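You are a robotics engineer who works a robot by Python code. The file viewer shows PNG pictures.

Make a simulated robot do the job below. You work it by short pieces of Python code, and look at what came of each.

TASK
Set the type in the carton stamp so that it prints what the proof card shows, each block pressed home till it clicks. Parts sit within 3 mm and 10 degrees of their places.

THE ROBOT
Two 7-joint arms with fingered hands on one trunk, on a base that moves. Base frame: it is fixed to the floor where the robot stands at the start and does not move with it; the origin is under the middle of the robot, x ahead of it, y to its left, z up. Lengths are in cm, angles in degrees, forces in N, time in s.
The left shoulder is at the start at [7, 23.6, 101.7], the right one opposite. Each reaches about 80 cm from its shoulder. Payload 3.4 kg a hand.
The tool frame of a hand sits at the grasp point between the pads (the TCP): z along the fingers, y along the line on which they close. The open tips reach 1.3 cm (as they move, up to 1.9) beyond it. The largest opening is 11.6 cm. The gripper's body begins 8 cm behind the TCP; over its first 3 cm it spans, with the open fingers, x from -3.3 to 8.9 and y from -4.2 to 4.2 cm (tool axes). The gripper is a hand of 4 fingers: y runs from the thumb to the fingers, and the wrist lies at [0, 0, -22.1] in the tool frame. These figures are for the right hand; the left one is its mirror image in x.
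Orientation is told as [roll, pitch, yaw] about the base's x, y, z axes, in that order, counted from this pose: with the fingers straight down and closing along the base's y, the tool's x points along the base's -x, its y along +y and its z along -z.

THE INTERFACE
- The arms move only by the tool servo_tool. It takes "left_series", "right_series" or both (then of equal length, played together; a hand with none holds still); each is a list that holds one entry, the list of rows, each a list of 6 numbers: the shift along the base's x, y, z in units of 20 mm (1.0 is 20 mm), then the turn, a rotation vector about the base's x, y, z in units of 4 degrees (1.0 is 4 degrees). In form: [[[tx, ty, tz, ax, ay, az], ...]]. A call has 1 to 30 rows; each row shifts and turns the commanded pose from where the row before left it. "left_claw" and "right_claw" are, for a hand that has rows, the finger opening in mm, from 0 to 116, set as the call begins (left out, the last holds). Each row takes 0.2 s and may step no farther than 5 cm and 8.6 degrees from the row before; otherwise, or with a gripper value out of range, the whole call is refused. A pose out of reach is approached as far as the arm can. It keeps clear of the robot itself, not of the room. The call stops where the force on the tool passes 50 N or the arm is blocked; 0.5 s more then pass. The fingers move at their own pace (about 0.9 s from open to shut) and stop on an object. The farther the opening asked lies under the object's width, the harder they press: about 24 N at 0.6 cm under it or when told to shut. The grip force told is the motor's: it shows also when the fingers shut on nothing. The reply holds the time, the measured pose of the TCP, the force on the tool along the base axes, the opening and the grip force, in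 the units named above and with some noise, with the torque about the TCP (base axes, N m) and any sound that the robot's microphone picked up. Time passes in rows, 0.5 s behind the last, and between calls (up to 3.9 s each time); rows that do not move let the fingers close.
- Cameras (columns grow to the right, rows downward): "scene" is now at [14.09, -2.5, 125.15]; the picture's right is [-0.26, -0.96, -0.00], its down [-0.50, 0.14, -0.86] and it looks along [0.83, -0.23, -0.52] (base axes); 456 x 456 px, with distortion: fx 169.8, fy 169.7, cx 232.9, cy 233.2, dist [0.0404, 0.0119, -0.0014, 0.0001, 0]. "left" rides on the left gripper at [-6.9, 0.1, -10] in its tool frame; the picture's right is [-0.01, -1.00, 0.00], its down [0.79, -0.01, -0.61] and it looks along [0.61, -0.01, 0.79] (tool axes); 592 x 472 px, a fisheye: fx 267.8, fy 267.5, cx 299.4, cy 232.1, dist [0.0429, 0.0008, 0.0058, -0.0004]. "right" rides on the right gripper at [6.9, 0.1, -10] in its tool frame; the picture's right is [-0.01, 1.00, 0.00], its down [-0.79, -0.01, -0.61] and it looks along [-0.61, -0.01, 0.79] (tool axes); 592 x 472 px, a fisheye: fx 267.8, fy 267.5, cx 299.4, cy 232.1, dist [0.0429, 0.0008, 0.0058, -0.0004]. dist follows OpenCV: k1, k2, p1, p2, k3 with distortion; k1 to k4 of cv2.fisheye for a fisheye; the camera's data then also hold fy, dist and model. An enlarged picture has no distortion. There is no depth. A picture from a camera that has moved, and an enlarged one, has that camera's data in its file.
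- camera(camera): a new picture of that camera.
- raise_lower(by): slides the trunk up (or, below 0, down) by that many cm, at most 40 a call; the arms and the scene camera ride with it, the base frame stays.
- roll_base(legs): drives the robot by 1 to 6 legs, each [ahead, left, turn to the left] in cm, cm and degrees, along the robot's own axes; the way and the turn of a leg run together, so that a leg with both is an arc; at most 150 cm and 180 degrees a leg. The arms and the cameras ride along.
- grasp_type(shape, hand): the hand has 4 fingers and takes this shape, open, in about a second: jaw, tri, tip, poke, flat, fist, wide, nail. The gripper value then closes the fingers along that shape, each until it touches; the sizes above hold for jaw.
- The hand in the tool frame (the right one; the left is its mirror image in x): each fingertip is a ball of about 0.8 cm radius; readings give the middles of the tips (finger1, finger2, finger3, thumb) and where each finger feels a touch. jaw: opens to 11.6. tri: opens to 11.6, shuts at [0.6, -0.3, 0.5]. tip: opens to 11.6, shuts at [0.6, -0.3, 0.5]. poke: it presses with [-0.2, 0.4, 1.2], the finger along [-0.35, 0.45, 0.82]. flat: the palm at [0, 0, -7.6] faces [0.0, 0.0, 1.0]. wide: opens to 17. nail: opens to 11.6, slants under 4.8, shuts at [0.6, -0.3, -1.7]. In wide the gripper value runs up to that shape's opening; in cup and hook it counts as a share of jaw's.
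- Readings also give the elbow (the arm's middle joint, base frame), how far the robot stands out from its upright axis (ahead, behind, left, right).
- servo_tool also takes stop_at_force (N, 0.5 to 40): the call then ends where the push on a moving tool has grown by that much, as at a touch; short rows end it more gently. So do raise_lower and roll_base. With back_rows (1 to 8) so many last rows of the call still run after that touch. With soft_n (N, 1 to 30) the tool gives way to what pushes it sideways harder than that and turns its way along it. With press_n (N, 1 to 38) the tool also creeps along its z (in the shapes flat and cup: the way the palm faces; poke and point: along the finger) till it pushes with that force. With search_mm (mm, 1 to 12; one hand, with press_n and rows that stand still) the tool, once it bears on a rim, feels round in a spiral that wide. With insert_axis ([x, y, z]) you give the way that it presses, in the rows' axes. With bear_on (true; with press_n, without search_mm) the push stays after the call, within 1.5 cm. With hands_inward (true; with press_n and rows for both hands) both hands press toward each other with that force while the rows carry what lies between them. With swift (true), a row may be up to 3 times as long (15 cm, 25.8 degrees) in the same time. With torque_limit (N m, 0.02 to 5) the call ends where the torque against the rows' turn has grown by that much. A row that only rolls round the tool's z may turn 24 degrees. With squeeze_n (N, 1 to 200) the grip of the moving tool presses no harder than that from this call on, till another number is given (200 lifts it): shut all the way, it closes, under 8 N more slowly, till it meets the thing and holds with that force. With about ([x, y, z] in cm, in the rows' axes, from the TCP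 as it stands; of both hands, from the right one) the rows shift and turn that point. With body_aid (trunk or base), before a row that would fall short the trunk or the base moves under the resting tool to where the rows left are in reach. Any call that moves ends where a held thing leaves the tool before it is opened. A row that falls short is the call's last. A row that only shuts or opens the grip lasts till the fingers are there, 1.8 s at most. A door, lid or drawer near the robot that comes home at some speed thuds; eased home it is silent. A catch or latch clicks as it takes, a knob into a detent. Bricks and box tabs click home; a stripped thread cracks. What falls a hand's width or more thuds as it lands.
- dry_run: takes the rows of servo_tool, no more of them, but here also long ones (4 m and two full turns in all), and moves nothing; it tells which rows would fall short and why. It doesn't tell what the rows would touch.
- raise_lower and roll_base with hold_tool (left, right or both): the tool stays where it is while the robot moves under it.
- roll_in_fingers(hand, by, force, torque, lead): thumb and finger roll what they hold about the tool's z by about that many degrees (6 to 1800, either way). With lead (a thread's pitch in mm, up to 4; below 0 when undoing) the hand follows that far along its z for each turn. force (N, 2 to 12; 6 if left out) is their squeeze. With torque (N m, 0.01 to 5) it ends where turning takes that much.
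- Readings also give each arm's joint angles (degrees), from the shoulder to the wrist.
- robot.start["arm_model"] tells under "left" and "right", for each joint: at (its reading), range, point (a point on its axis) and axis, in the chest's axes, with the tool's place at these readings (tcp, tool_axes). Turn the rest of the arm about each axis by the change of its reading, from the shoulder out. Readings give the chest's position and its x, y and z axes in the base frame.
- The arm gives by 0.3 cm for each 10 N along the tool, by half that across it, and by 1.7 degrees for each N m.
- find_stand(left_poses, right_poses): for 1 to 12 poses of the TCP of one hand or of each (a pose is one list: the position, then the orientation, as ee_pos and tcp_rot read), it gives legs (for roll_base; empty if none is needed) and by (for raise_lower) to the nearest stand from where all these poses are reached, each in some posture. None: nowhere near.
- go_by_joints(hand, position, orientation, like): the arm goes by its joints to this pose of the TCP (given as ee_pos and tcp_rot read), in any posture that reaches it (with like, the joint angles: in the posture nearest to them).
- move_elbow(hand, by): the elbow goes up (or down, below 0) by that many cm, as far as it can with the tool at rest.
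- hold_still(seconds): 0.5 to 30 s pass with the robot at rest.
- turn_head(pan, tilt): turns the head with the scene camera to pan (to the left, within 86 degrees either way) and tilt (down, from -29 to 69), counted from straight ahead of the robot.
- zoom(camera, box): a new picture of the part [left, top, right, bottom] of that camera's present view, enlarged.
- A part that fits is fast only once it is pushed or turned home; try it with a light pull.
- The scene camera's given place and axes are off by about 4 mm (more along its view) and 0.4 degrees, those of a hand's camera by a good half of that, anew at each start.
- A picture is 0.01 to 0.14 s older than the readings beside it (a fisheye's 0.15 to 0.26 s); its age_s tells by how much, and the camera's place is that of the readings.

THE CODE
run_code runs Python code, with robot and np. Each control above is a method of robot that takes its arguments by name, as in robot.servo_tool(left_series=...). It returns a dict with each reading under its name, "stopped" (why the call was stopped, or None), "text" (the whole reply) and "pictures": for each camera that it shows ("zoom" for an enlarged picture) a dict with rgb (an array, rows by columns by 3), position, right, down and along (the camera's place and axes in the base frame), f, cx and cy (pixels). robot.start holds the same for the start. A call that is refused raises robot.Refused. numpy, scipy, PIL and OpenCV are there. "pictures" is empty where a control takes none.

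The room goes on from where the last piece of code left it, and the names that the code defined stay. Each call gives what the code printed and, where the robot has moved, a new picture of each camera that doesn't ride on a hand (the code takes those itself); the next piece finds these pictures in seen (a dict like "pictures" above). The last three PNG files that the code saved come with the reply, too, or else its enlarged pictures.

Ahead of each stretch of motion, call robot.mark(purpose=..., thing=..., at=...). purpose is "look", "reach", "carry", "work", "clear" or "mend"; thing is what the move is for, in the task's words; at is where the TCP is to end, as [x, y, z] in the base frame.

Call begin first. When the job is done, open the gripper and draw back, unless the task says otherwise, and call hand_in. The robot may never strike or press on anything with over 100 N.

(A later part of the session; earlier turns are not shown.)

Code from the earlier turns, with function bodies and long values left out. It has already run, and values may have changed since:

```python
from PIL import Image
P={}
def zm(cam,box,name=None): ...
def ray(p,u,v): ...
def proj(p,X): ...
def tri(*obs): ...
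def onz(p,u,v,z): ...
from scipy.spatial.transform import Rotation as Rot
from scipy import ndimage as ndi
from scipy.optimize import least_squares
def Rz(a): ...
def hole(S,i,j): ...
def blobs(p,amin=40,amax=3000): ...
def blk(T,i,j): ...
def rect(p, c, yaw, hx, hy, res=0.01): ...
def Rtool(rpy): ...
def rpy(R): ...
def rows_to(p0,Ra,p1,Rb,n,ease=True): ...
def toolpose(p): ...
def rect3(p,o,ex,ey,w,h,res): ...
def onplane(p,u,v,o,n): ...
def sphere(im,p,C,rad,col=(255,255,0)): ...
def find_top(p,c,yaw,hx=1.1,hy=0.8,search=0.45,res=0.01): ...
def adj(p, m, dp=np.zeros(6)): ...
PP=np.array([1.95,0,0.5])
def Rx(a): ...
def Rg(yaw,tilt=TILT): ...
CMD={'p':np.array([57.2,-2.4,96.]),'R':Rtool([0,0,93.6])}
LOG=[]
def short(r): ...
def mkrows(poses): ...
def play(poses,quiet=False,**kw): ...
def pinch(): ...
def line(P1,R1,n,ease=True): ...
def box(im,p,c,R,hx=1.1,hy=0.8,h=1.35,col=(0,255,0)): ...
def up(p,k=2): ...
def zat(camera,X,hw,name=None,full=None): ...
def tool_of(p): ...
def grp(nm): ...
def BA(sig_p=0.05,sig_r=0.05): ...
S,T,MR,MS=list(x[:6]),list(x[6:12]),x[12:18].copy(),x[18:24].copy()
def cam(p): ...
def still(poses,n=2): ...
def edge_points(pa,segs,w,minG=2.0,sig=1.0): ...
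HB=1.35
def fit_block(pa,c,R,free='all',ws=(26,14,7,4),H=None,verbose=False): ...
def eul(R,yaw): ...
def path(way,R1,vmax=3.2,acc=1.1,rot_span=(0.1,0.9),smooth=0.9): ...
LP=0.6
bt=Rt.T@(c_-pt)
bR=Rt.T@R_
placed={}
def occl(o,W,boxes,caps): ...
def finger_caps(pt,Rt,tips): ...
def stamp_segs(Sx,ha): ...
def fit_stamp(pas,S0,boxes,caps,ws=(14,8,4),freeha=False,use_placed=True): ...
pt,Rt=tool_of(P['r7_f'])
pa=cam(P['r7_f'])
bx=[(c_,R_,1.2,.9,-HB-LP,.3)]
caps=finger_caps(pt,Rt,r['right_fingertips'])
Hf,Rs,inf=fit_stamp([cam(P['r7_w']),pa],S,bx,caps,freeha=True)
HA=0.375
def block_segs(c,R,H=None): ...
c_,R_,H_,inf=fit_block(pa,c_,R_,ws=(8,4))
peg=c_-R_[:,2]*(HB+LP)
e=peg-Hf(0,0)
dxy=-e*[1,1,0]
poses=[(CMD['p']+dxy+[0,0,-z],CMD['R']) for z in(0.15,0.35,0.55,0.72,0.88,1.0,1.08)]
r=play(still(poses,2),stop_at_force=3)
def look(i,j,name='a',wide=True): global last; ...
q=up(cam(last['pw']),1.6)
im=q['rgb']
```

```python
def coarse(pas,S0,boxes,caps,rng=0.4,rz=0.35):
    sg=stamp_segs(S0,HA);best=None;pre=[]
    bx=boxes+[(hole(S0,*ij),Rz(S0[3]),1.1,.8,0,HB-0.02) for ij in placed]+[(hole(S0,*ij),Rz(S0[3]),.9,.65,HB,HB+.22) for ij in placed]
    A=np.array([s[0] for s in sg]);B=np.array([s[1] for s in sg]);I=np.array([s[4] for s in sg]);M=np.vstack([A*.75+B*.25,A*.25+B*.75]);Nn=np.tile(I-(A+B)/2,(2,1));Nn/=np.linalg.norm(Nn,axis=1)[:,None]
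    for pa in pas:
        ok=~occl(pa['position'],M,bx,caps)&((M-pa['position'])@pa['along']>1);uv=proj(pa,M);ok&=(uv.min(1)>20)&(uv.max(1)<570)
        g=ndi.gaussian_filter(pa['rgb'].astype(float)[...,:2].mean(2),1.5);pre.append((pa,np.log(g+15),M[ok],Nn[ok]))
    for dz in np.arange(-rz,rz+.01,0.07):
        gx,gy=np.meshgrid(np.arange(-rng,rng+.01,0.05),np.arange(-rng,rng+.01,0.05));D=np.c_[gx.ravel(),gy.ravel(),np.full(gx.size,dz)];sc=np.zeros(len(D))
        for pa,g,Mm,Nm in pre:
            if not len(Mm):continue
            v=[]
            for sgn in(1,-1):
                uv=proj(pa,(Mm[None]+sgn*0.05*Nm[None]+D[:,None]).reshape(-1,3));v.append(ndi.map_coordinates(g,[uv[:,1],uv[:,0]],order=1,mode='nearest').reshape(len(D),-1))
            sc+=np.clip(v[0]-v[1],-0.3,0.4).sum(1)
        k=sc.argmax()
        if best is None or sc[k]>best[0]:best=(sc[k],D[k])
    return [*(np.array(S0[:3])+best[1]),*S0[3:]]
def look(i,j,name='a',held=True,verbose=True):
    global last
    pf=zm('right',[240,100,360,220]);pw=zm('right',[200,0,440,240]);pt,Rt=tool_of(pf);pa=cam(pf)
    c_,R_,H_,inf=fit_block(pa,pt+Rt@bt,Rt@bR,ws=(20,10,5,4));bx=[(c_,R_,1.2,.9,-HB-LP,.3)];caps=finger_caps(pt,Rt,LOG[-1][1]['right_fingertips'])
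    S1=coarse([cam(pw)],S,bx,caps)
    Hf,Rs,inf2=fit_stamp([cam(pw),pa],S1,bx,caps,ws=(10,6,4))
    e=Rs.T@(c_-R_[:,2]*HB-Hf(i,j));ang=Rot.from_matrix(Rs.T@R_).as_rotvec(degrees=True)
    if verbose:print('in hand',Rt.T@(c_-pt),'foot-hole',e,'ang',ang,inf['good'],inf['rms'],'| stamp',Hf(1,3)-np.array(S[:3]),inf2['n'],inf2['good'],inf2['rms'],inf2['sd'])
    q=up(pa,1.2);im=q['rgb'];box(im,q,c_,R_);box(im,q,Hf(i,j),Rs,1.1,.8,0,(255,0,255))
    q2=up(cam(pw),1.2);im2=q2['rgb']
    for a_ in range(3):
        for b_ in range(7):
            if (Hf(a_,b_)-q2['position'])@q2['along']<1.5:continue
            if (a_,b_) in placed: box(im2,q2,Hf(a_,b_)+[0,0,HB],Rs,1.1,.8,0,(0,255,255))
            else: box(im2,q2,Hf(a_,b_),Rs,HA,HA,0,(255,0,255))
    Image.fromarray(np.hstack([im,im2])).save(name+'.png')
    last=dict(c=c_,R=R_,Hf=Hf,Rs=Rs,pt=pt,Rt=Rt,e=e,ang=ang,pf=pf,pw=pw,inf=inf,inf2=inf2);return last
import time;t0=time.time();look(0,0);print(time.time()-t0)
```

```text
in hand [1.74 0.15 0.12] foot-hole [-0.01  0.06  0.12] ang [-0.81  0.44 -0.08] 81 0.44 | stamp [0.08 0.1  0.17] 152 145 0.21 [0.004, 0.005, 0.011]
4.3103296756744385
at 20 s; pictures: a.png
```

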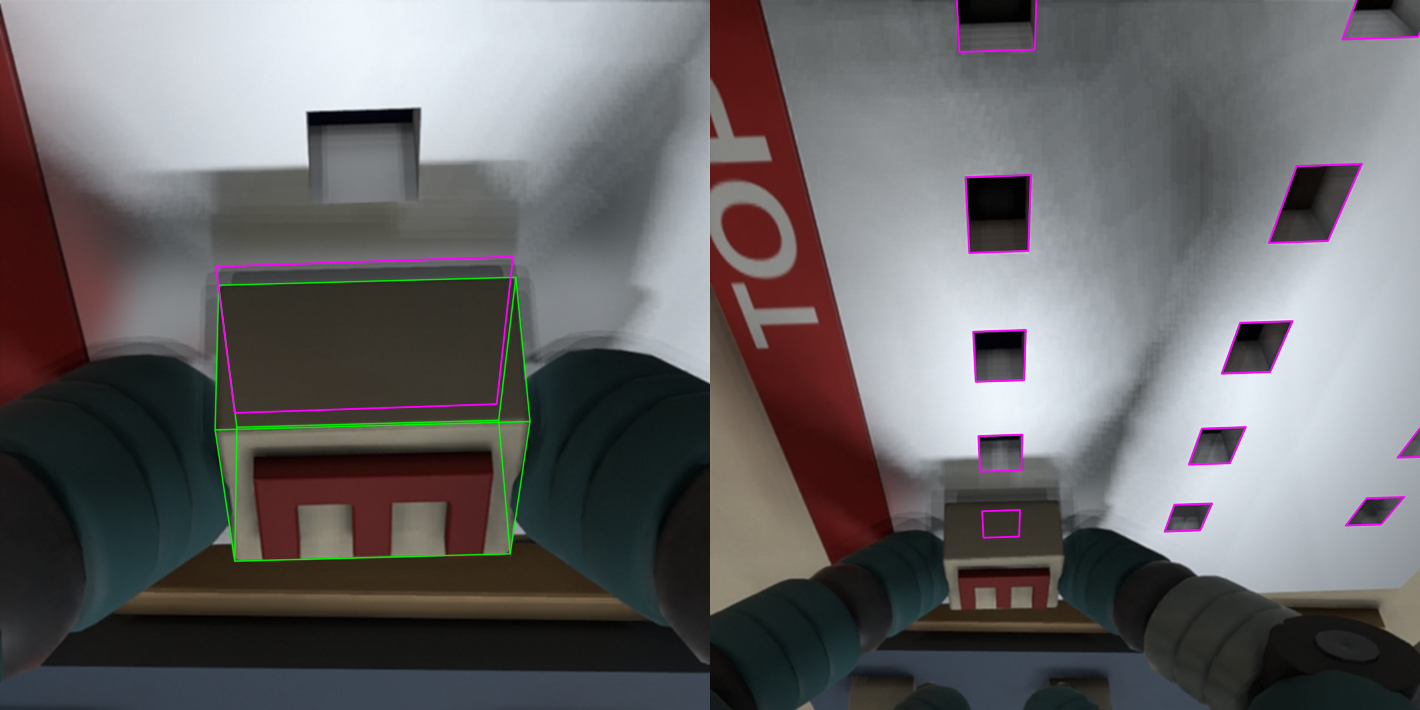

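```python
poses=[(CMD['p']+[0,0,-z],CMD['R']) for z in(0,0,0.1,0.2,0.3,0.4,0.5,0.5,0.5)]
robot.mark(purpose="work",thing="type block E",at=poses[-1][0].tolist())
r=play(poses,stop_at_force=15,right_claw=0,squeeze_n=16)
look(0,0);
```

```text
time 21.8 | ee_pos [69.84, -30.48, 91.23] | tcp_rot [1.3, -25.7, 97.8] | ft_force [0.4, -3.1, 11.4] | torque [-0.22, -0.07, 0.01] | width 1.51 | finger_force 16.2 | fingertips [[1.97, 1.84, 0.54], [-1.96, 0.62, 0.16], [-1.93, -0.51, 0.08], [1.75, -1.42, 0.39]] | stopped None ['right_mean force: [1.24, -2.88, 10.12]', 'right_touch: [[2.02, 1.42, 0.71], -, -, [2.03, -1.12, 0.82]]', 'heard: snap']
in hand [1.77 0.17 0.05] foot-hole [-0.02  0.03  0.01] ang [-0.61  0.43  0.6 ] 74 0.43 | stamp [0.  0.  0.1] 141 136 0.23 [0.004, 0.004, 0.011]
at 22 s; pictures: scene, a.png
```

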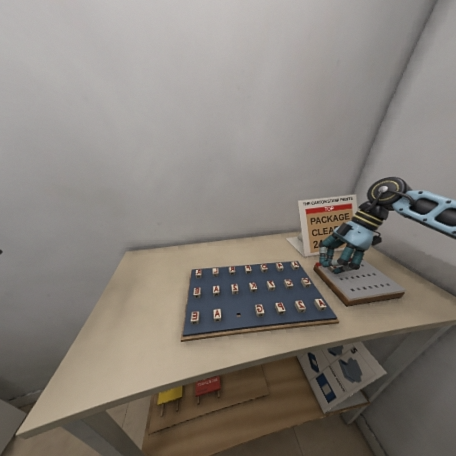

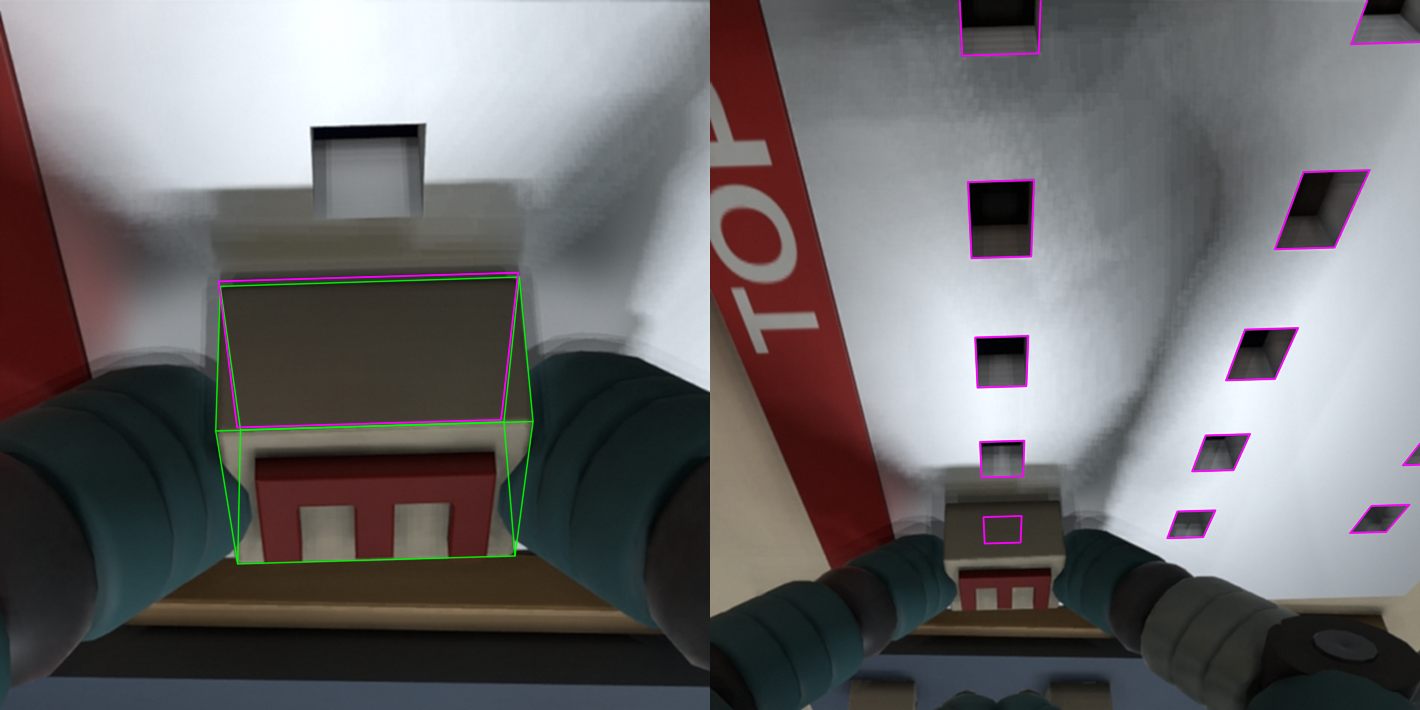

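```python
poses=[(CMD['p']+[0,0,z],CMD['R']) for z in(0.3,0.47,0.47,0.47,0.47)]
robot.mark(purpose="work",thing="type block E",at=poses[-1][0].tolist())
r=play(poses)
look(0,0);
```

```text
time 22.9 | ee_pos [69.86, -30.48, 91.25] | tcp_rot [1.6, -26.0, 97.7] | ft_force [-1.2, -2.4, 0.3] | torque [0.0, -0.05, 0.0] | width 1.5 | finger_force 15.8 | fingertips [[1.97, 1.84, 0.54], [-1.96, 0.62, 0.16], [-1.93, -0.51, 0.08], [1.75, -1.42, 0.39]] | stopped None ['right_mean force: [-1.25, -2.66, 0.61]', 'right_touch: [[1.85, 1.36, 0.39], -, -, [1.88, -1.0, 0.58]]']
in hand [1.77 0.18 0.06] foot-hole [-0.02  0.03  0.01] ang [-0.58  0.48  0.7 ] 77 0.45 | stamp [ 0.06  0.06 -0.07] 141 135 0.2 [0.004, 0.004, 0.01]
at 23 s; pictures: scene, a.png
```

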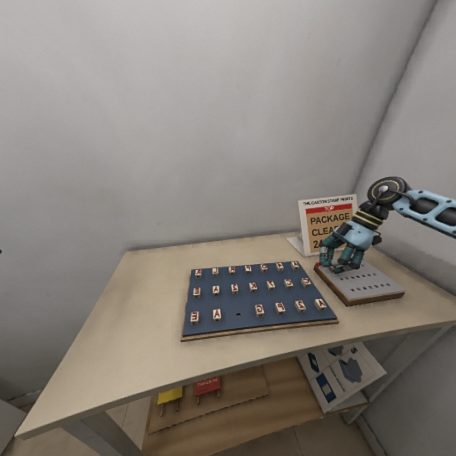

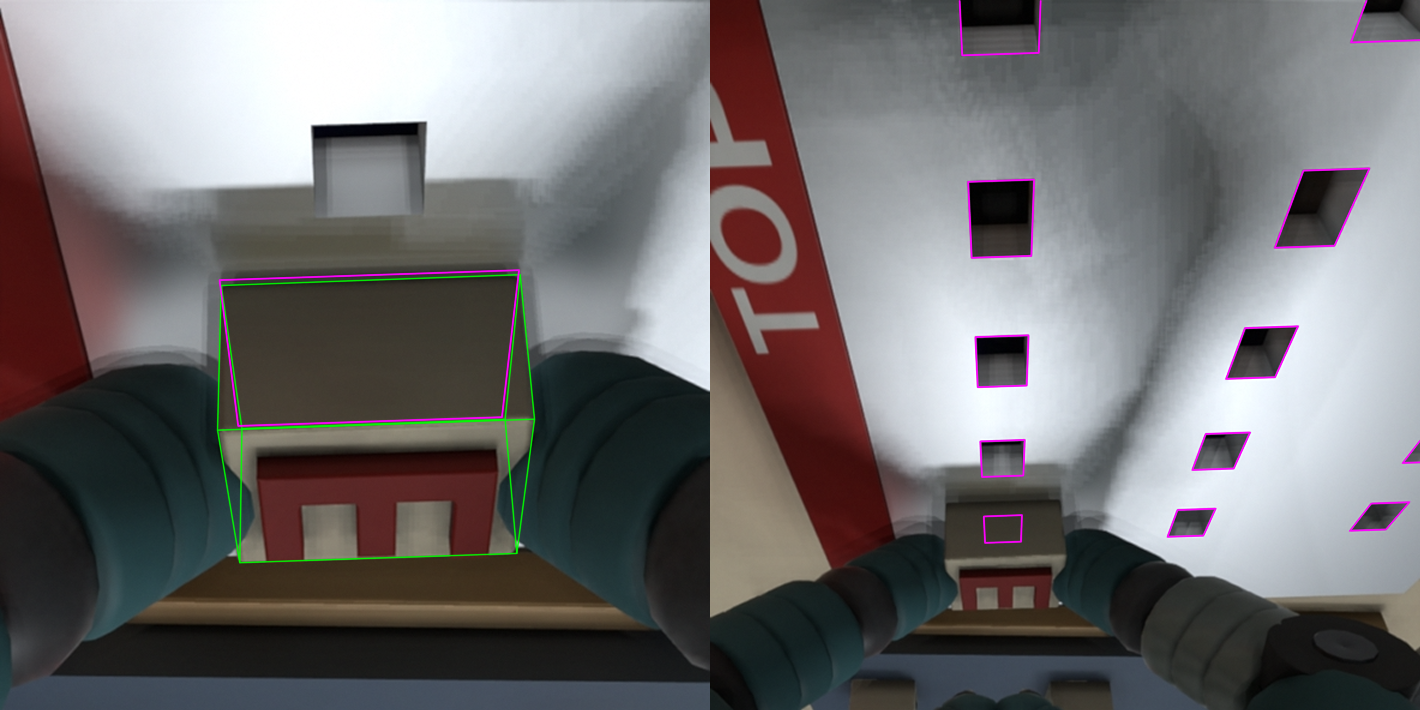

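```python
poses=[(CMD['p']+[0,0,z],CMD['R']) for z in(0.15,0.15,0.15,0.15)]
robot.mark(purpose="work",thing="type block E",at=poses[-1][0].tolist())
r=play(poses)
look(0,0);
```

```text
time 23.8 | ee_pos [69.83, -30.47, 91.27] | tcp_rot [1.7, -26.1, 97.7] | ft_force [1.7, -2.1, -3.5] | torque [0.0, -0.04, 0.02] | width 1.5 | finger_force 16.0 | fingertips [[1.97, 1.84, 0.54], [-1.96, 0.62, 0.16], [-1.93, -0.51, 0.08], [1.75, -1.42, 0.39]] | stopped None ['right_mean force: [0.72, -2.46, -2.91]', 'right_touch: [[1.97, 1.37, 0.39], -, -, [1.86, -0.94, 0.56]]']
in hand [1.78 0.16 0.07] foot-hole [-0.01  0.03  0.01] ang [-0.54  0.37  0.53] 77 0.46 | stamp [ 0.06  0.06 -0.07] 142 136 0.22 [0.004, 0.004, 0.01]
at 24 s; pictures: scene, a.png
```

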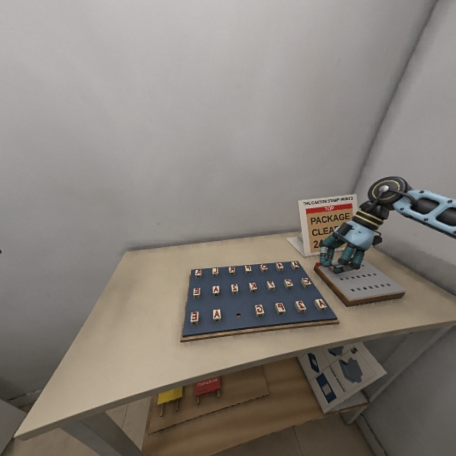

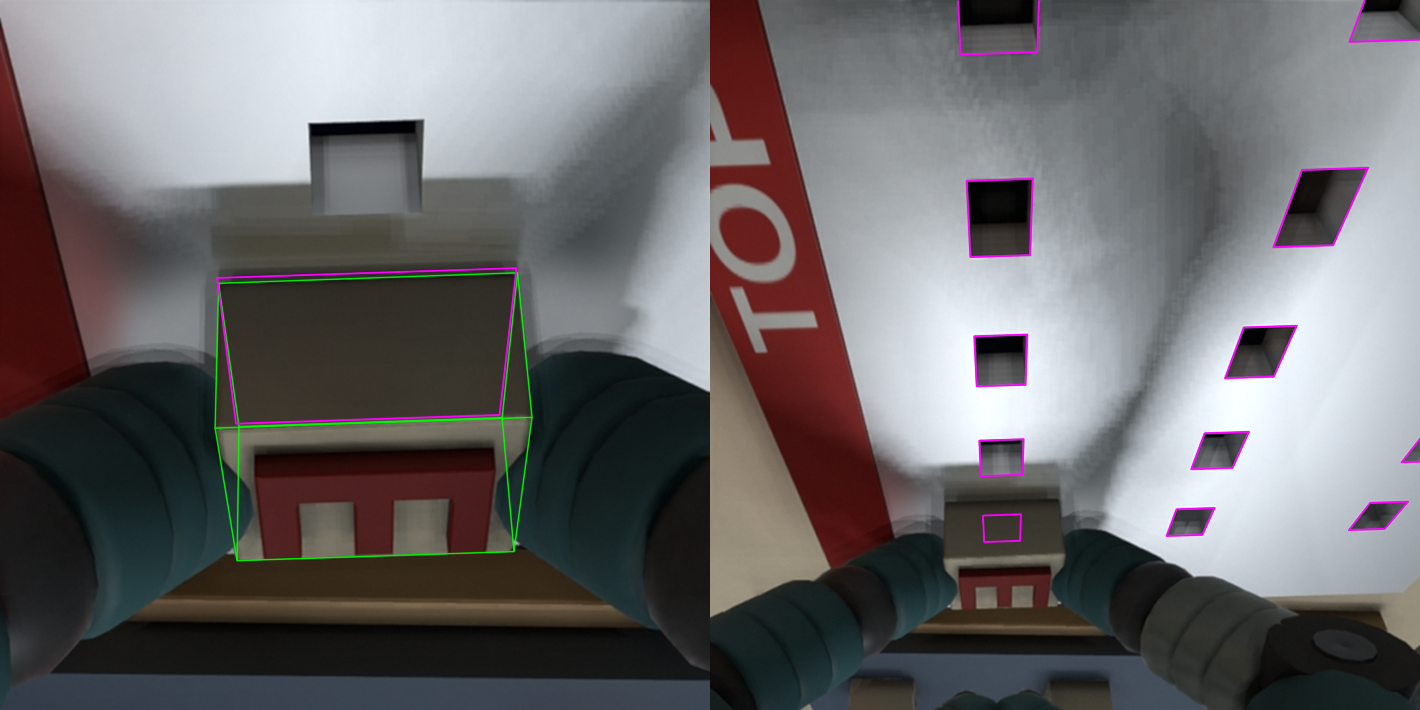

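```python
placed[(0,0)]='E';intray={(i,j) for i in range(3) for j in range(7)}-{(2,2)}
TOFF=np.array([0.04,-0.10,0.0]);HG=0.30       # commanded pinch = block top + TOFF - HG
SOFF=np.array([0.17,-0.10,0.0])               # stamp in the commanded frame minus S
def dist_box(X,c,R,hx,hy,z0,z1):
    q=(X-c)@R;dd=np.maximum(np.maximum(np.array([-hx,-hy,z0])-q,q-np.array([hx,hy,z1])),0);return np.linalg.norm(dd,axis=-1)
def clearance(poses,half,held=False,skip=(),start=0):
    pts=[];rad=[]
    for sx in(1.92,-1.92):
        for sy in(1,-1):
            hh=half if (sx>0 or not held) else 1.1
            for k,rd in((0,.8),(1,.85),(2,.9),(3,1.0)): pts.append([sx,sy*(hh+k*.5),.5-k*.86]);rad.append(rd)
            pts.append([sx,sy*(hh+.3),1.3]);rad.append(.3)
    pts=np.array(pts);rad=np.array(rad)
    if held:
        B=np.array([[a,b,z] for a in(-1.1,0,1.1) for b in(-.8,.8) for z in(-HB,-HB/2)]+[[a,b,-HB-LP] for a in(-.3,.3) for b in(-.3,.3)])@bR.T+bt
        pts=np.vstack([pts,B]);rad=np.r_[rad,np.zeros(len(B))]
    seq=[(CMD['p'],CMD['R'])]+poses;best=(9,None,None)
    obst=[(('T',ij),blk(T,*ij)+TOFF,Rz(T[3])) for ij in intray]+[(('S',ij),hole(S,*ij)+SOFF+[0,0,HB],Rz(S[3])) for ij in placed]
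    for k in range(start,len(poses)):
        for t in(0.25,0.5,0.75,1):
            X=seq[k][0]*(1-t)+seq[k+1][0]*t+pts@seq[k+1][1].T
            for nm,c0,R in obst:
                if nm in skip or np.linalg.norm(c0-X[0])>9:continue
                dmin=min((dist_box(X,c0,R,1.1,.8,-HB,0)-rad).min(),(dist_box(X,c0,R,.85,.65,0,.2)-rad).min())
                if dmin<best[0]:best=(round(float(dmin),2),nm,k)
    return best
def plan_pick(ij,back=0.0):
    p0=pinch();g=blk(T,*ij)+TOFF-[0,0,HG-0.1];sh=Rz(S[3])@[-back,0,0]
    first=[(CMD['p']+sh*0.7+[0,0,-0.1],CMD['R']),(CMD['p']+sh+[0,0,0.05],CMD['R'])]
    keep=dict(CMD);CMD['p']=first[-1][0]
    ps=path([p0+sh+[0,0,3.1],g+[0,0,3.6],g],Rg(T[3]),smooth=0.7)
    CMD.update(keep);return still(first+ps,2)
def look_pick(ij,name='a'):
    global lp
    pf=zm('right',[240,110,360,230]);pt,Rt=tool_of(pf);pa=cam(pf);best=None
    for dy in(0,-0.2,0.2):
        o=fit_block(pa,pt+Rt@PP+[0,dy,HG-0.1],Rz(T[3]),ws=(30,16,7,4))
        if best is None or o[3]['good']>best[3]['good']:best=o
        if o[3]['good']>78:break
    c_,R_,H_,inf=best
    rel=Rz(T[3]).T@(c_-pt-Rt@PP);ang=eul(R_,T[3]);print('block-pinch',rel,'ang',ang,inf['good'],inf['rms'])
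    q=up(pa,1.0);im=q['rgb'].copy();box(im,q,c_,R_);Image.fromarray(im).save(name+'.png');lp=dict(rel=rel,ang=ang,inf=inf,im=im);return lp
poses=plan_pick((2,3));print(len(poses),clearance(poses,2.45,start=1))
robot.mark(purpose="clear",thing="type block E",at=poses[4][0].tolist())
print(np.array([p+R@PP for p,R in poses]))
```

```text
17 (0.43, ('S', (0, 0)), 1)
[[ 70.15 -32.09  90.05]
 [ 70.15 -32.09  90.2 ]
 [ 70.15 -32.09  90.88]
 [ 70.11 -32.02  92.62]
 [ 68.93 -29.75  93.17]
 [ 67.47 -26.93  93.08]
 [ 66.   -24.12  92.98]
 [ 64.54 -21.31  92.89]
 [ 63.07 -18.49  92.8 ]
 [ 61.61 -15.68  92.7 ]
 [ 60.14 -12.86  92.61]
 [ 58.68 -10.05  92.51]
 [ 57.73  -8.23  91.28]
 [ 57.73  -8.22  89.53]
 [ 57.73  -8.22  88.85]
 [ 57.73  -8.22  88.85]
 [ 57.73  -8.22  88.85]]
at 24 s; pictures: none, as the robot has not moved
```

```python
robot.mark(purpose="reach",thing="type block G",at=poses[-1][0].tolist())
r=play(poses,right_claw=33)
look_pick((2,3));
zat('scene',hole(S,0,0)+[0,0,1],22,'s9');Image.fromarray(P['s9']['rgb']).save('b.png')
```

```text
time 28.0 | ee_pos [57.51, -6.34, 90.03] | tcp_rot [-0.3, -25.0, 93.7] | ft_force [0.4, -0.2, -0.5] | torque [0.0, 0.0, 0.04] | width 3.5 | finger_force 0.1 | fingertips [[1.9, 2.47, 0.49], [-1.9, 2.49, 0.43], [-1.88, -2.53, 0.5], [1.82, -2.5, 0.38]] | stopped None ['right_mean force: [-0.07, -0.04, -0.01]']
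block-pinch [ 0.19 -0.28  0.19] ang [-0.63  0.14  0.27] 77 0.34
at 28 s; pictures: scene, a.png, b.png
```

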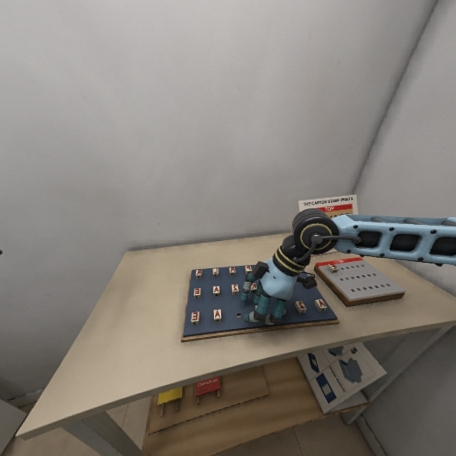

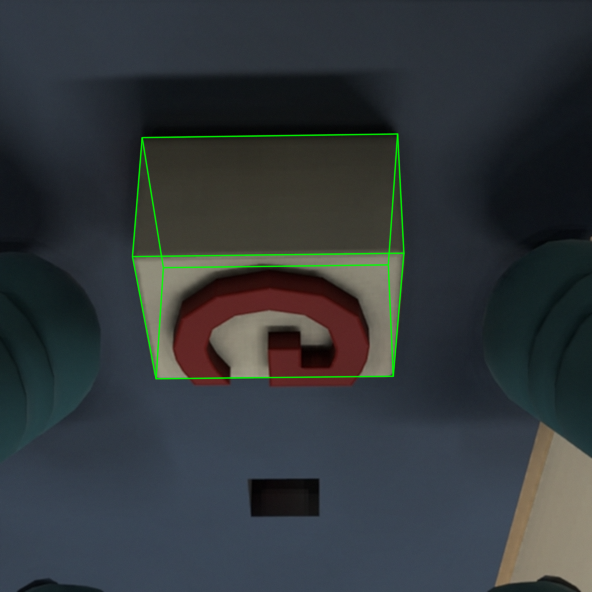

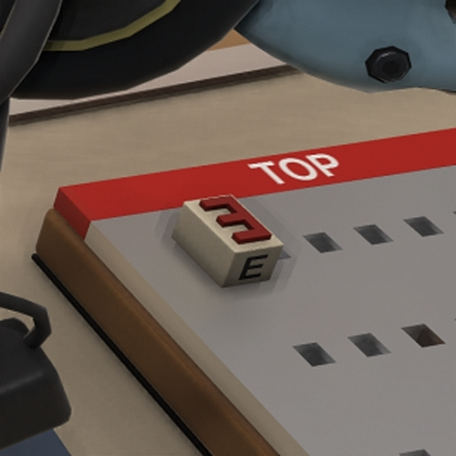

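```python
print(CMD['p'],np.array(r['right_ee_pos'])-CMD['p'])
WANT=np.array([-0.03,0.0,0.36])
dl=Rz(T[3])@(lp['rel']-WANT)
robot.mark(purpose="reach",thing="type block G",at=(CMD['p']+dl).tolist())
r=play(still(line(pinch()+dl,CMD['R'],1),1))
look_pick((2,3));print(CMD['p'],np.array(r['right_ee_pos'])-CMD['p'])
```

```text
[57.63 -6.67 90.13] [-0.12  0.33 -0.1 ]
time 29.0 | ee_pos [57.72, -6.65, 89.95] | tcp_rot [-0.2, -25.0, 93.7] | ft_force [-0.1, -0.1, 1.1] | torque [-0.01, 0.06, -0.02] | width 3.5 | finger_force 0.0 | fingertips [[1.9, 2.47, 0.49], [-1.9, 2.49, 0.43], [-1.88, -2.53, 0.5], [1.82, -2.5, 0.38]] | stopped None ['right_touch: [[2.3, 2.71, 1.36], -, -, -]']
block-pinch [-0.07  0.16  0.41] ang [-0.51  0.06  0.18] 72 0.26
[57.87 -6.93 89.96] [-0.15  0.28 -0.01]
at 29 s; pictures: scene, a.png
```

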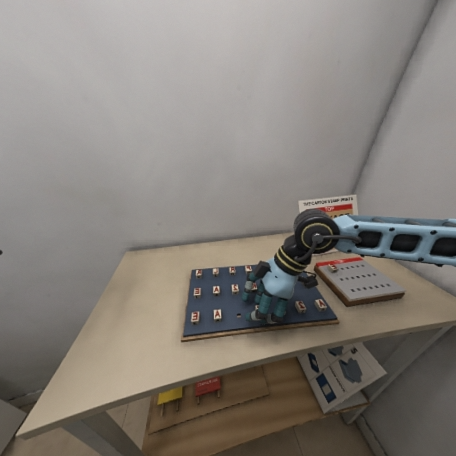

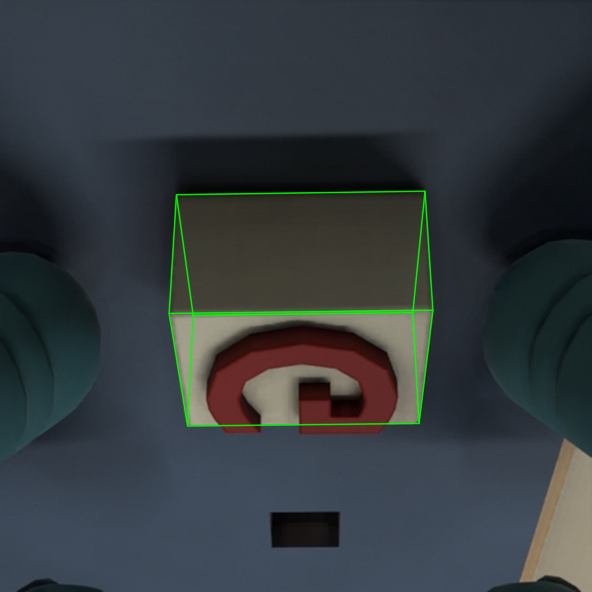

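```python
dl=Rz(T[3])@np.array([-0.02,0.12,0.05])
robot.mark(purpose="reach",thing="type block G",at=(CMD['p']+dl).tolist())
r=play(still(line(pinch()+dl,CMD['R'],1),1),right_claw=15)
intray.discard((2,3))
def inhand():
    global bt,bR
    pf=zm('right',[240,110,360,230]);pt,Rt=tool_of(pf);pa=cam(pf)
    c_,R_,H_,inf=fit_block(pa,pt+Rt@[1.77,0.1,0.15],Rt@Rg(0).T,ws=(30,16,7,4));bt=Rt.T@(c_-pt);bR=Rt.T@R_
    print('in hand',bt,'ang',Rot.from_matrix(Rg(0)@bR).as_rotvec(degrees=True),inf['good'],inf['rms'])
    im=pa['rgb'].copy();box(im,pa,c_,R_);return im,inf
im,inf=inhand();Image.fromarray(im).save('b.png')
def plan_carry(i,j,side=0.25,gap=0.55,zc=93.3):
    Rgoal=Rz(S[3])@bR.T
    # keep the hand's turn within 3 degrees of its usual one
    dv=Rot.from_matrix(Rgoal@Rg(S[3]).T).as_rotvec(degrees=True);Rgoal=Rot.from_rotvec(np.clip(dv,-3,3),degrees=True).as_matrix()@Rg(S[3])
    top=hole(S,i,j)+SOFF+[0,0,HB+LP+gap]+Rz(S[3])@[0,-side,0];hov=top-Rgoal@bt+Rgoal@PP
    p0=pinch();w2=hov+Rz(S[3])@[0,-0.25 if side else 0,0];w2[2]=zc
    return still(path([p0+[0,0,3.6],w2,hov],Rgoal,vmax=3.0,acc=0.75,smooth=0.6,rot_span=(0.2,0.8)),2)
poses=plan_carry(0,1);print(len(poses),clearance(poses,1.75,held=True));print(np.array([p+R@PP for p,R in poses]))
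```

```text
time 30.1 | ee_pos [57.65, -6.59, 89.96] | tcp_rot [-0.1, -25.0, 93.6] | ft_force [0.3, 0.8, 0.7] | torque [0.0, 0.02, 0.02] | width 1.85 | finger_force 13.6 | fingertips [[1.86, 1.75, 0.47], [-1.92, 1.53, 0.26], [-1.92, -1.32, 0.3], [1.87, -1.6, 0.43]] | stopped None ['right_touch: [[1.93, 1.3, 0.58], -, -, [1.9, -1.02, 0.48]]']
in hand [1.71 0.09 0.19] ang [-0.57 -0.15  0.67] 75 0.33
18 (0.37, ('S', (0, 0)), 15)
[[ 57.94  -8.36  89.18]
 [ 57.94  -8.36  90.27]
 [ 58.01  -8.51  92.01]
 [ 59.02 -10.6   92.42]
 [ 60.23 -13.14  92.51]
 [ 61.46 -15.68  92.61]
 [ 62.68 -18.22  92.7 ]
 [ 63.9  -20.77  92.79]
 [ 65.12 -23.31  92.89]
 [ 66.34 -25.85  92.98]
 [ 67.56 -28.39  93.08]
 [ 68.78 -30.93  93.17]
 [ 69.83 -33.12  93.25]
 [ 70.45 -34.35  92.61]
 [ 70.45 -34.27  91.52]
 [ 70.44 -34.22  91.08]
 [ 70.44 -34.22  91.08]
 [ 70.44 -34.22  91.08]]
at 30 s; pictures: scene, b.png
```

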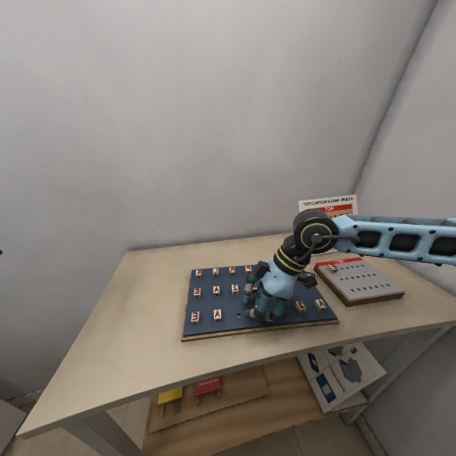

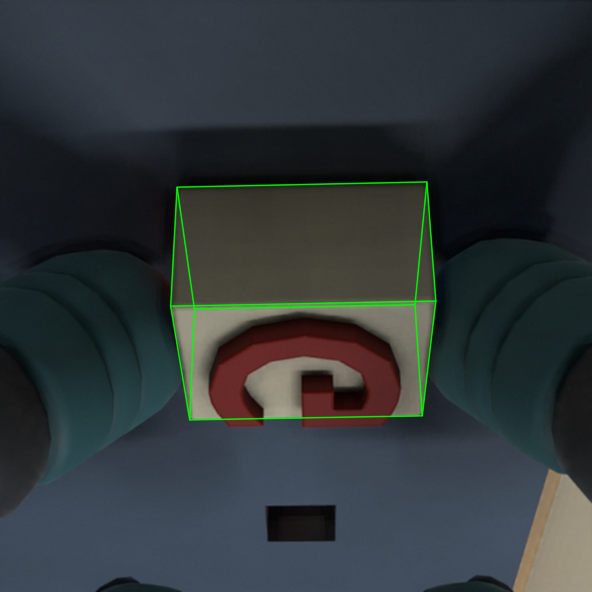

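```python
def path(way,R1,vmax=3.0,acc=0.8,slow=2.2,vslow=0.55,rot_span=(0.2,0.8),smooth=0.6):
    W=np.array([pinch()]+[np.array(w,float) for w in way]);d=np.r_[0,np.cumsum(np.linalg.norm(np.diff(W,axis=0),axis=1))]
    ds=0.05;s=np.linspace(0,d[-1],max(int(d[-1]/ds),4));Q=np.c_[[np.interp(s,d,W[:,k]) for k in range(3)]].T
    if len(W)>2 and smooth>0:
        m=int(3*smooth/ds)+1;m=min(m,len(Q)-1);E=np.vstack([2*Q[0]-Q[m:0:-1],Q,2*Q[-1]-Q[-2:-m-2:-1]])
        Q=ndi.gaussian_filter1d(E,smooth/ds,axis=0,truncate=3)[m:-m];Q[0],Q[-1]=W[0],W[-1]
    s=np.r_[0,np.cumsum(np.linalg.norm(np.diff(Q,axis=0),axis=1))];L=s[-1];e=L-s
    vend=np.where(e<slow,vslow*np.sqrt(np.clip(e/0.8,0.03,1)),np.sqrt(vslow**2+2*acc*0.7*np.maximum(e-slow,0)))
    v=np.minimum(np.minimum(vmax,np.sqrt(2*acc*np.maximum(s,0.02))),vend);t=np.r_[0,np.cumsum(np.diff(s)/((v[1:]+v[:-1])/2))]
    n=int(np.ceil(t[-1]));si=np.interp(np.linspace(0,t[-1],n+1)[1:],t,s)
    rv=Rot.from_matrix(R1@CMD['R'].T).as_rotvec();out=[]
    for a_ in si:
        k=np.clip((a_/L-rot_span[0])/(rot_span[1]-rot_span[0]),0,1);k=k*k*(3-2*k);Rk=Rot.from_rotvec(rv*k).as_matrix()@CMD['R']
        out.append((np.array([np.interp(a_,s,Q[:,c]) for c in range(3)])-Rk@PP,Rk))
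    return out
def plan_carry(i,j,side=0.25,gap=0.55,zc=93.3):
    Rgoal=Rz(S[3])@bR.T
    dv=Rot.from_matrix(Rgoal@Rg(S[3]).T).as_rotvec(degrees=True);Rgoal=Rot.from_rotvec(np.clip(dv,-3,3),degrees=True).as_matrix()@Rg(S[3])
    top=hole(S,i,j)+SOFF+[0,0,HB+LP+gap]+Rz(S[3])@[0,-side,0];hov=top-Rgoal@bt+Rgoal@PP
    p0=pinch();w2=hov+Rz(S[3])@[0,-0.25 if side else 0,0];w2[2]=zc
    return still(path([p0+[0,0,3.9],w2,hov],Rgoal,slow=1.6),1)
poses=plan_carry(0,1);print(len(poses),clearance(poses,1.75,held=True))
robot.mark(purpose="carry",thing="type block G",at=poses[-1][0].tolist())
r=play(poses);look(0,1);print('stamp in cmd frame',CMD['p']-(last['pt']-last['Hf'](1,3))-np.array(S[:3]))
```

```text
20 (0.37, ('S', (0, 0)), 18)
time 35.6 | ee_pos [70.0, -32.58, 92.23] | tcp_rot [0.1, -25.5, 97.7] | ft_force [0.3, 0.6, -0.5] | torque [0.03, -0.02, -0.02] | width 1.65 | finger_force 3.2 | fingertips [[1.86, 1.75, 0.47], [-1.84, 1.38, 0.36], [-1.83, -1.1, 0.32], [1.78, -1.6, 0.54]] | stopped None ['right_touch: [[1.93, 1.14, 0.49], -, -, [1.83, -1.01, 0.47]]']
in hand [1.71 0.08 0.18] foot-hole [-0.06 -0.27  1.02] ang [-0.04  1.19  0.23] 58 0.39 | stamp [0.02 0.02 0.13] 188 187 0.21 [0.003, 0.004, 0.008]
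stamp in cmd frame [ 0.21 -0.09  0.14]
at 36 s; pictures: scene, a.png
```

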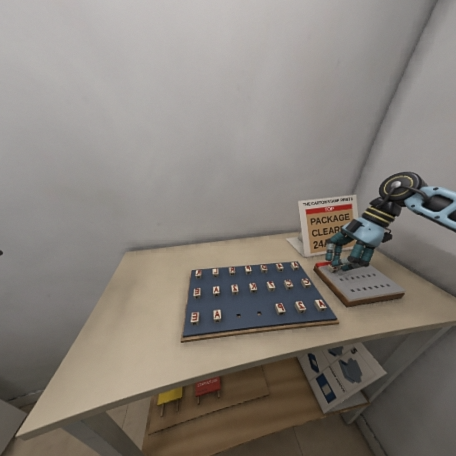

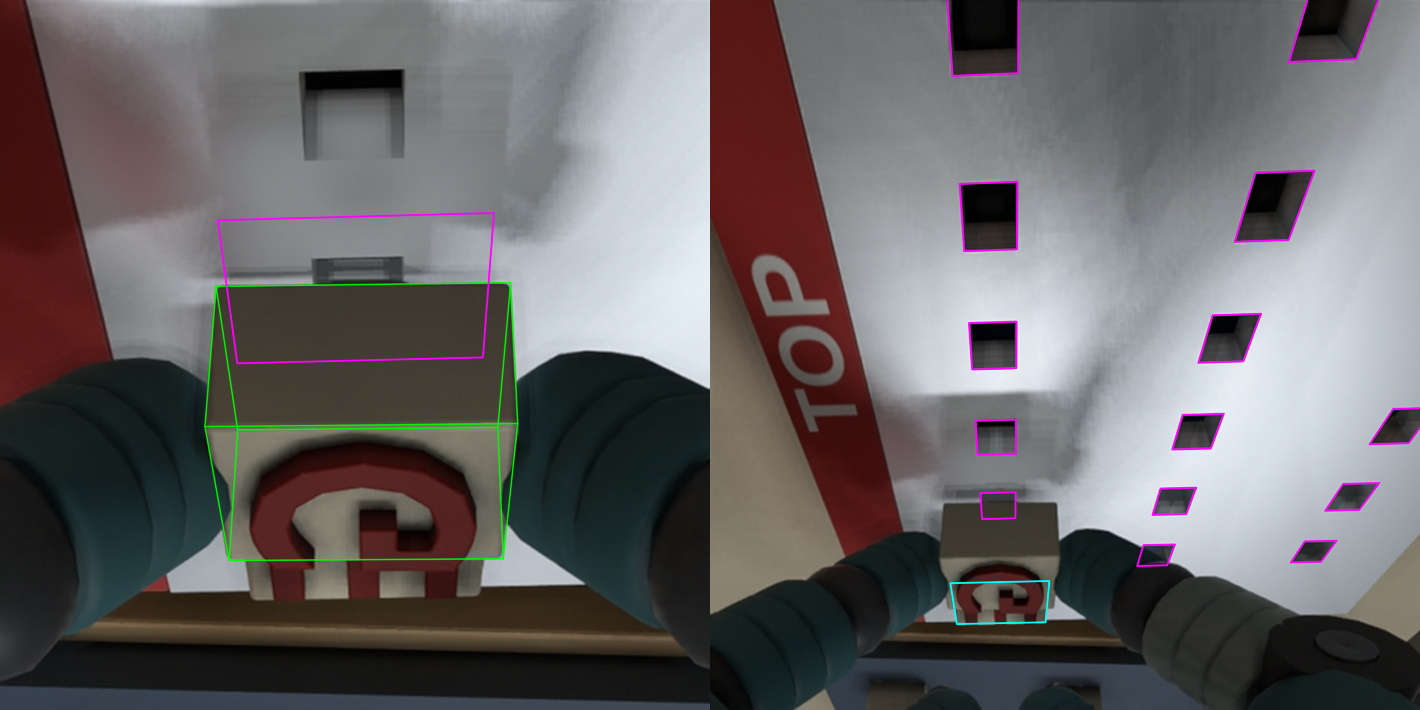

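```python
SOFF=np.array([0.2,-0.09,0.12])
def insert(i,j,nm,zend=0.06):
    L=last;peg=L['c']-L['R'][:,2]*(HB+LP*0.7);e=peg-L['Hf'](i,j);dxy=-e*[1,1,0];h=L['e'][2]
    zs=[h-0.08,h-0.2,0.62,0.42,0.24,zend];zs[1]=max(zs[1],0.78);zs[0]=max(zs[0],zs[1])
    poses=[(CMD['p']+dxy*k+[0,0,z-h],CMD['R']) for k,z in zip([.7,1,1,1,1,1],zs)]
    robot.mark(purpose="carry",thing="type block "+nm,at=poses[-1][0].tolist())
    return play(still(poses,1),stop_at_force=3)
r=insert(0,1,'G');look(0,1);
```

```text
time 37.7 | ee_pos [70.17, -32.3, 91.47] | tcp_rot [0.1, -25.5, 97.7] | ft_force [0.0, -0.3, 0.2] | torque [0.01, 0.03, -0.01] | width 1.68 | finger_force 3.4 | fingertips [[1.86, 1.75, 0.47], [-1.84, 1.38, 0.36], [-1.92, -1.2, 0.21], [1.78, -1.6, 0.54]] | stopped None ['right_touch: [[1.89, 1.26, 0.46], -, -, [1.8, -0.98, 0.48]]']
in hand [1.66 0.07 0.12] foot-hole [0.07 0.24 0.19] ang [ 5.78 -0.87 -1.63] 61 0.42 | stamp [0.01 0.14 0.09] 160 155 0.21 [0.003, 0.004, 0.008]
at 38 s; pictures: scene, a.png
```

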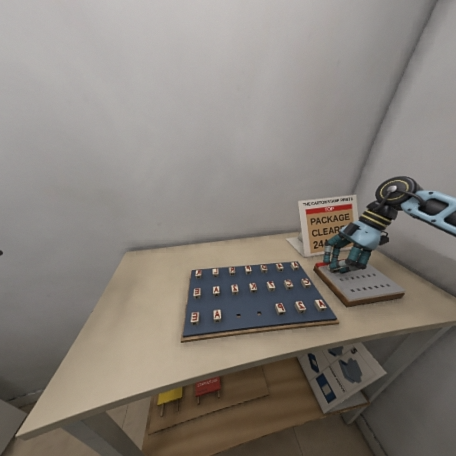

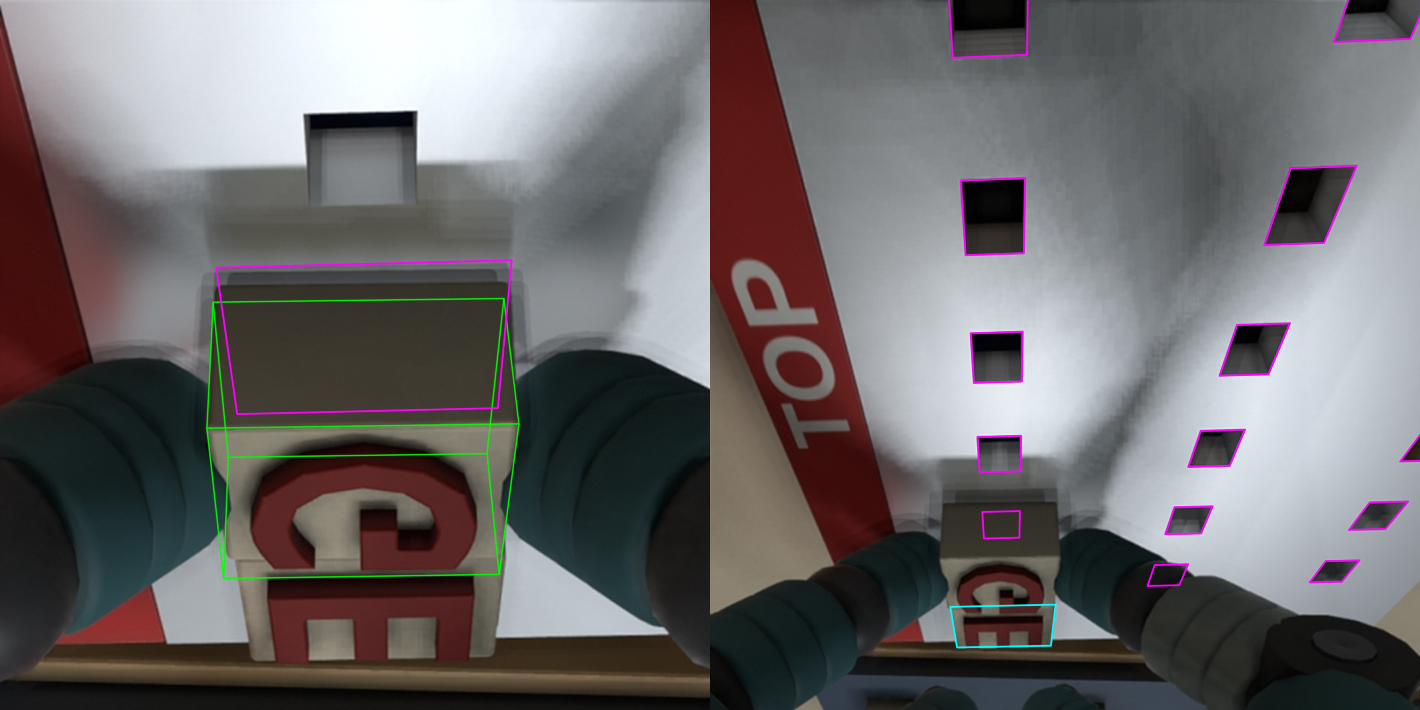

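```python
def fit_held(pa,pt,Rt):
    best=None
    for ws in((6,4,3),(12,7,4),(24,12,6,4)):
        try:o=fit_block(pa,pt+Rt@bt,Rt@bR,ws=ws)
        except Exception as ex:continue
        per=o[3]['per'];sc=2*per[0]+per[1]+per[2]+per[3]+0.3*per[4]+sum(per[5:])
        if best is None or sc>best[0]+2:best=(sc,o)
        if per[0]>=16 and per[1]>=11 and per[2]+per[3]>=15:break
    return best[1]
def look(i,j,name='a',verbose=True,update=False):
    global last,bt,bR
    pf=zm('right',[240,100,360,220]);pw=zm('right',[200,0,440,240] if i==0 else ([180,0,420,240] if i==1 else [160,0,400,240]));pt,Rt=tool_of(pf);pa=cam(pf)
    c_,R_,H_,inf=fit_held(pa,pt,Rt);bx=[(c_,R_,1.2,.9,-HB-LP,.3)];caps=finger_caps(pt,Rt,LOG[-1][1]['right_fingertips'])
    S1=coarse([cam(pw)],S,bx,caps)
    Hf,Rs,inf2=fit_stamp([cam(pw),pa],S1,bx,caps,ws=(10,6,4))
    e=Rs.T@(c_-R_[:,2]*HB-Hf(i,j));ang=Rot.from_matrix(Rs.T@R_).as_rotvec(degrees=True)
    if verbose:print('in hand',Rt.T@(c_-pt),'foot-hole',e,'ang',ang,inf['per'],'| stamp cmd',CMD['p']-(pt-Hf(1,3))-np.array(S[:3]),inf2['n'],inf2['good'],inf2['rms'],inf2['sd'],'yaw',inf2['q'][3])
    if update:bt=Rt.T@(c_-pt);bR=Rt.T@R_
    q=up(pa,1.0);im=q['rgb'].copy();box(im,q,c_,R_);box(im,q,Hf(i,j),Rs,1.1,.8,0,(255,0,255))
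    q2=up(cam(pw),1.0);im2=q2['rgb'].copy()
    for a_ in range(3):
        for b_ in range(7):
            if (Hf(a_,b_)-q2['position'])@q2['along']<1.5:continue
            if (a_,b_) in placed: box(im2,q2,Hf(a_,b_)+[0,0,HB],Rs,1.1,.8,0,(0,255,255))
            else: box(im2,q2,Hf(a_,b_),Rs,HA,HA,0,(255,0,255))
    Image.fromarray(np.hstack([im,im2])).save(name+'.png')
    last=dict(c=c_,R=R_,Hf=Hf,Rs=Rs,pt=pt,Rt=Rt,e=e,ang=ang,pf=pf,pw=pw,inf=inf,inf2=inf2);return last
look(0,1,'b')
def press(nm,depth=0.52):
    poses=[(CMD['p']+[0,0,-z],CMD['R']) for z in(0.03,depth*.35,depth*.7,depth,depth)]
    robot.mark(purpose="work",thing="type block "+nm,at=poses[-1][0].tolist())
    return play(poses,stop_at_force=18,right_claw=0,squeeze_n=16)
def pull(nm,up_=0.62):
    poses=[(CMD['p']+[0,0,z],CMD['R']) for z in(up_*.65,up_,up_,up_)]
    robot.mark(purpose="work",thing="type block "+nm,at=poses[-1][0].tolist())
    return play(poses)
assert abs(last['e'][0])<0.12 and abs(last['e'][1])<0.15 and last['e'][2]<0.25
r=press('G')
if 'snap' in r['text']: r=pull('G')
look(0,1);
```

```text
in hand [1.71 0.08 0.18] foot-hole [0.02 0.07 0.11] ang [-0.87  0.54 -0.39] [20, 10, 9, 9, 9, 3, 0, 3, 1] | stamp cmd [ 0.22 -0.18  0.09] 161 154 0.19 [0.003, 0.004, 0.008] yaw 0.044
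time 39.3 | ee_pos [70.15, -32.27, 91.25] | tcp_rot [0.3, -25.3, 97.6] | ft_force [-1.4, 0.1, 9.8] | torque [-0.15, 0.19, -0.04] | width 1.56 | finger_force 16.6 | fingertips [[1.86, 1.8, 0.46], [-1.91, 0.7, 0.07], [-1.93, -0.48, 0.07], [1.76, -1.48, 0.38]] | stopped None ['right_touch: [[2.0, 1.49, 0.76], -, -, [1.81, -0.95, 0.42]]', 'heard: snap']
time 40.8 | ee_pos [70.25, -32.2, 91.23] | tcp_rot [0.3, -25.7, 97.7] | ft_force [0.0, 0.5, -4.7] | torque [0.05, 0.06, 0.0] | width 1.53 | finger_force 15.5 | fingertips [[1.95, 1.75, 0.5], [-1.91, 0.7, 0.07], [-1.93, -0.48, 0.07], [1.76, -1.48, 0.38]] | stopped None ['right_mean force: [-1.29, 0.41, -3.58]', 'right_touch: [[1.99, 1.16, 0.48], -, -, [1.79, -0.96, 0.39]]']
in hand [1.73 0.13 0.14] foot-hole [-0.01  0.03  0.01] ang [-0.63  0.13 -0.52] [20, 13, 10, 8, 11, 1, 0, 1, 0] | stamp cmd [ 0.19 -0.15  0.31] 148 144 0.23 [0.003, 0.004, 0.008] yaw -0.221
at 41 s; pictures: scene, b.png, a.png
```

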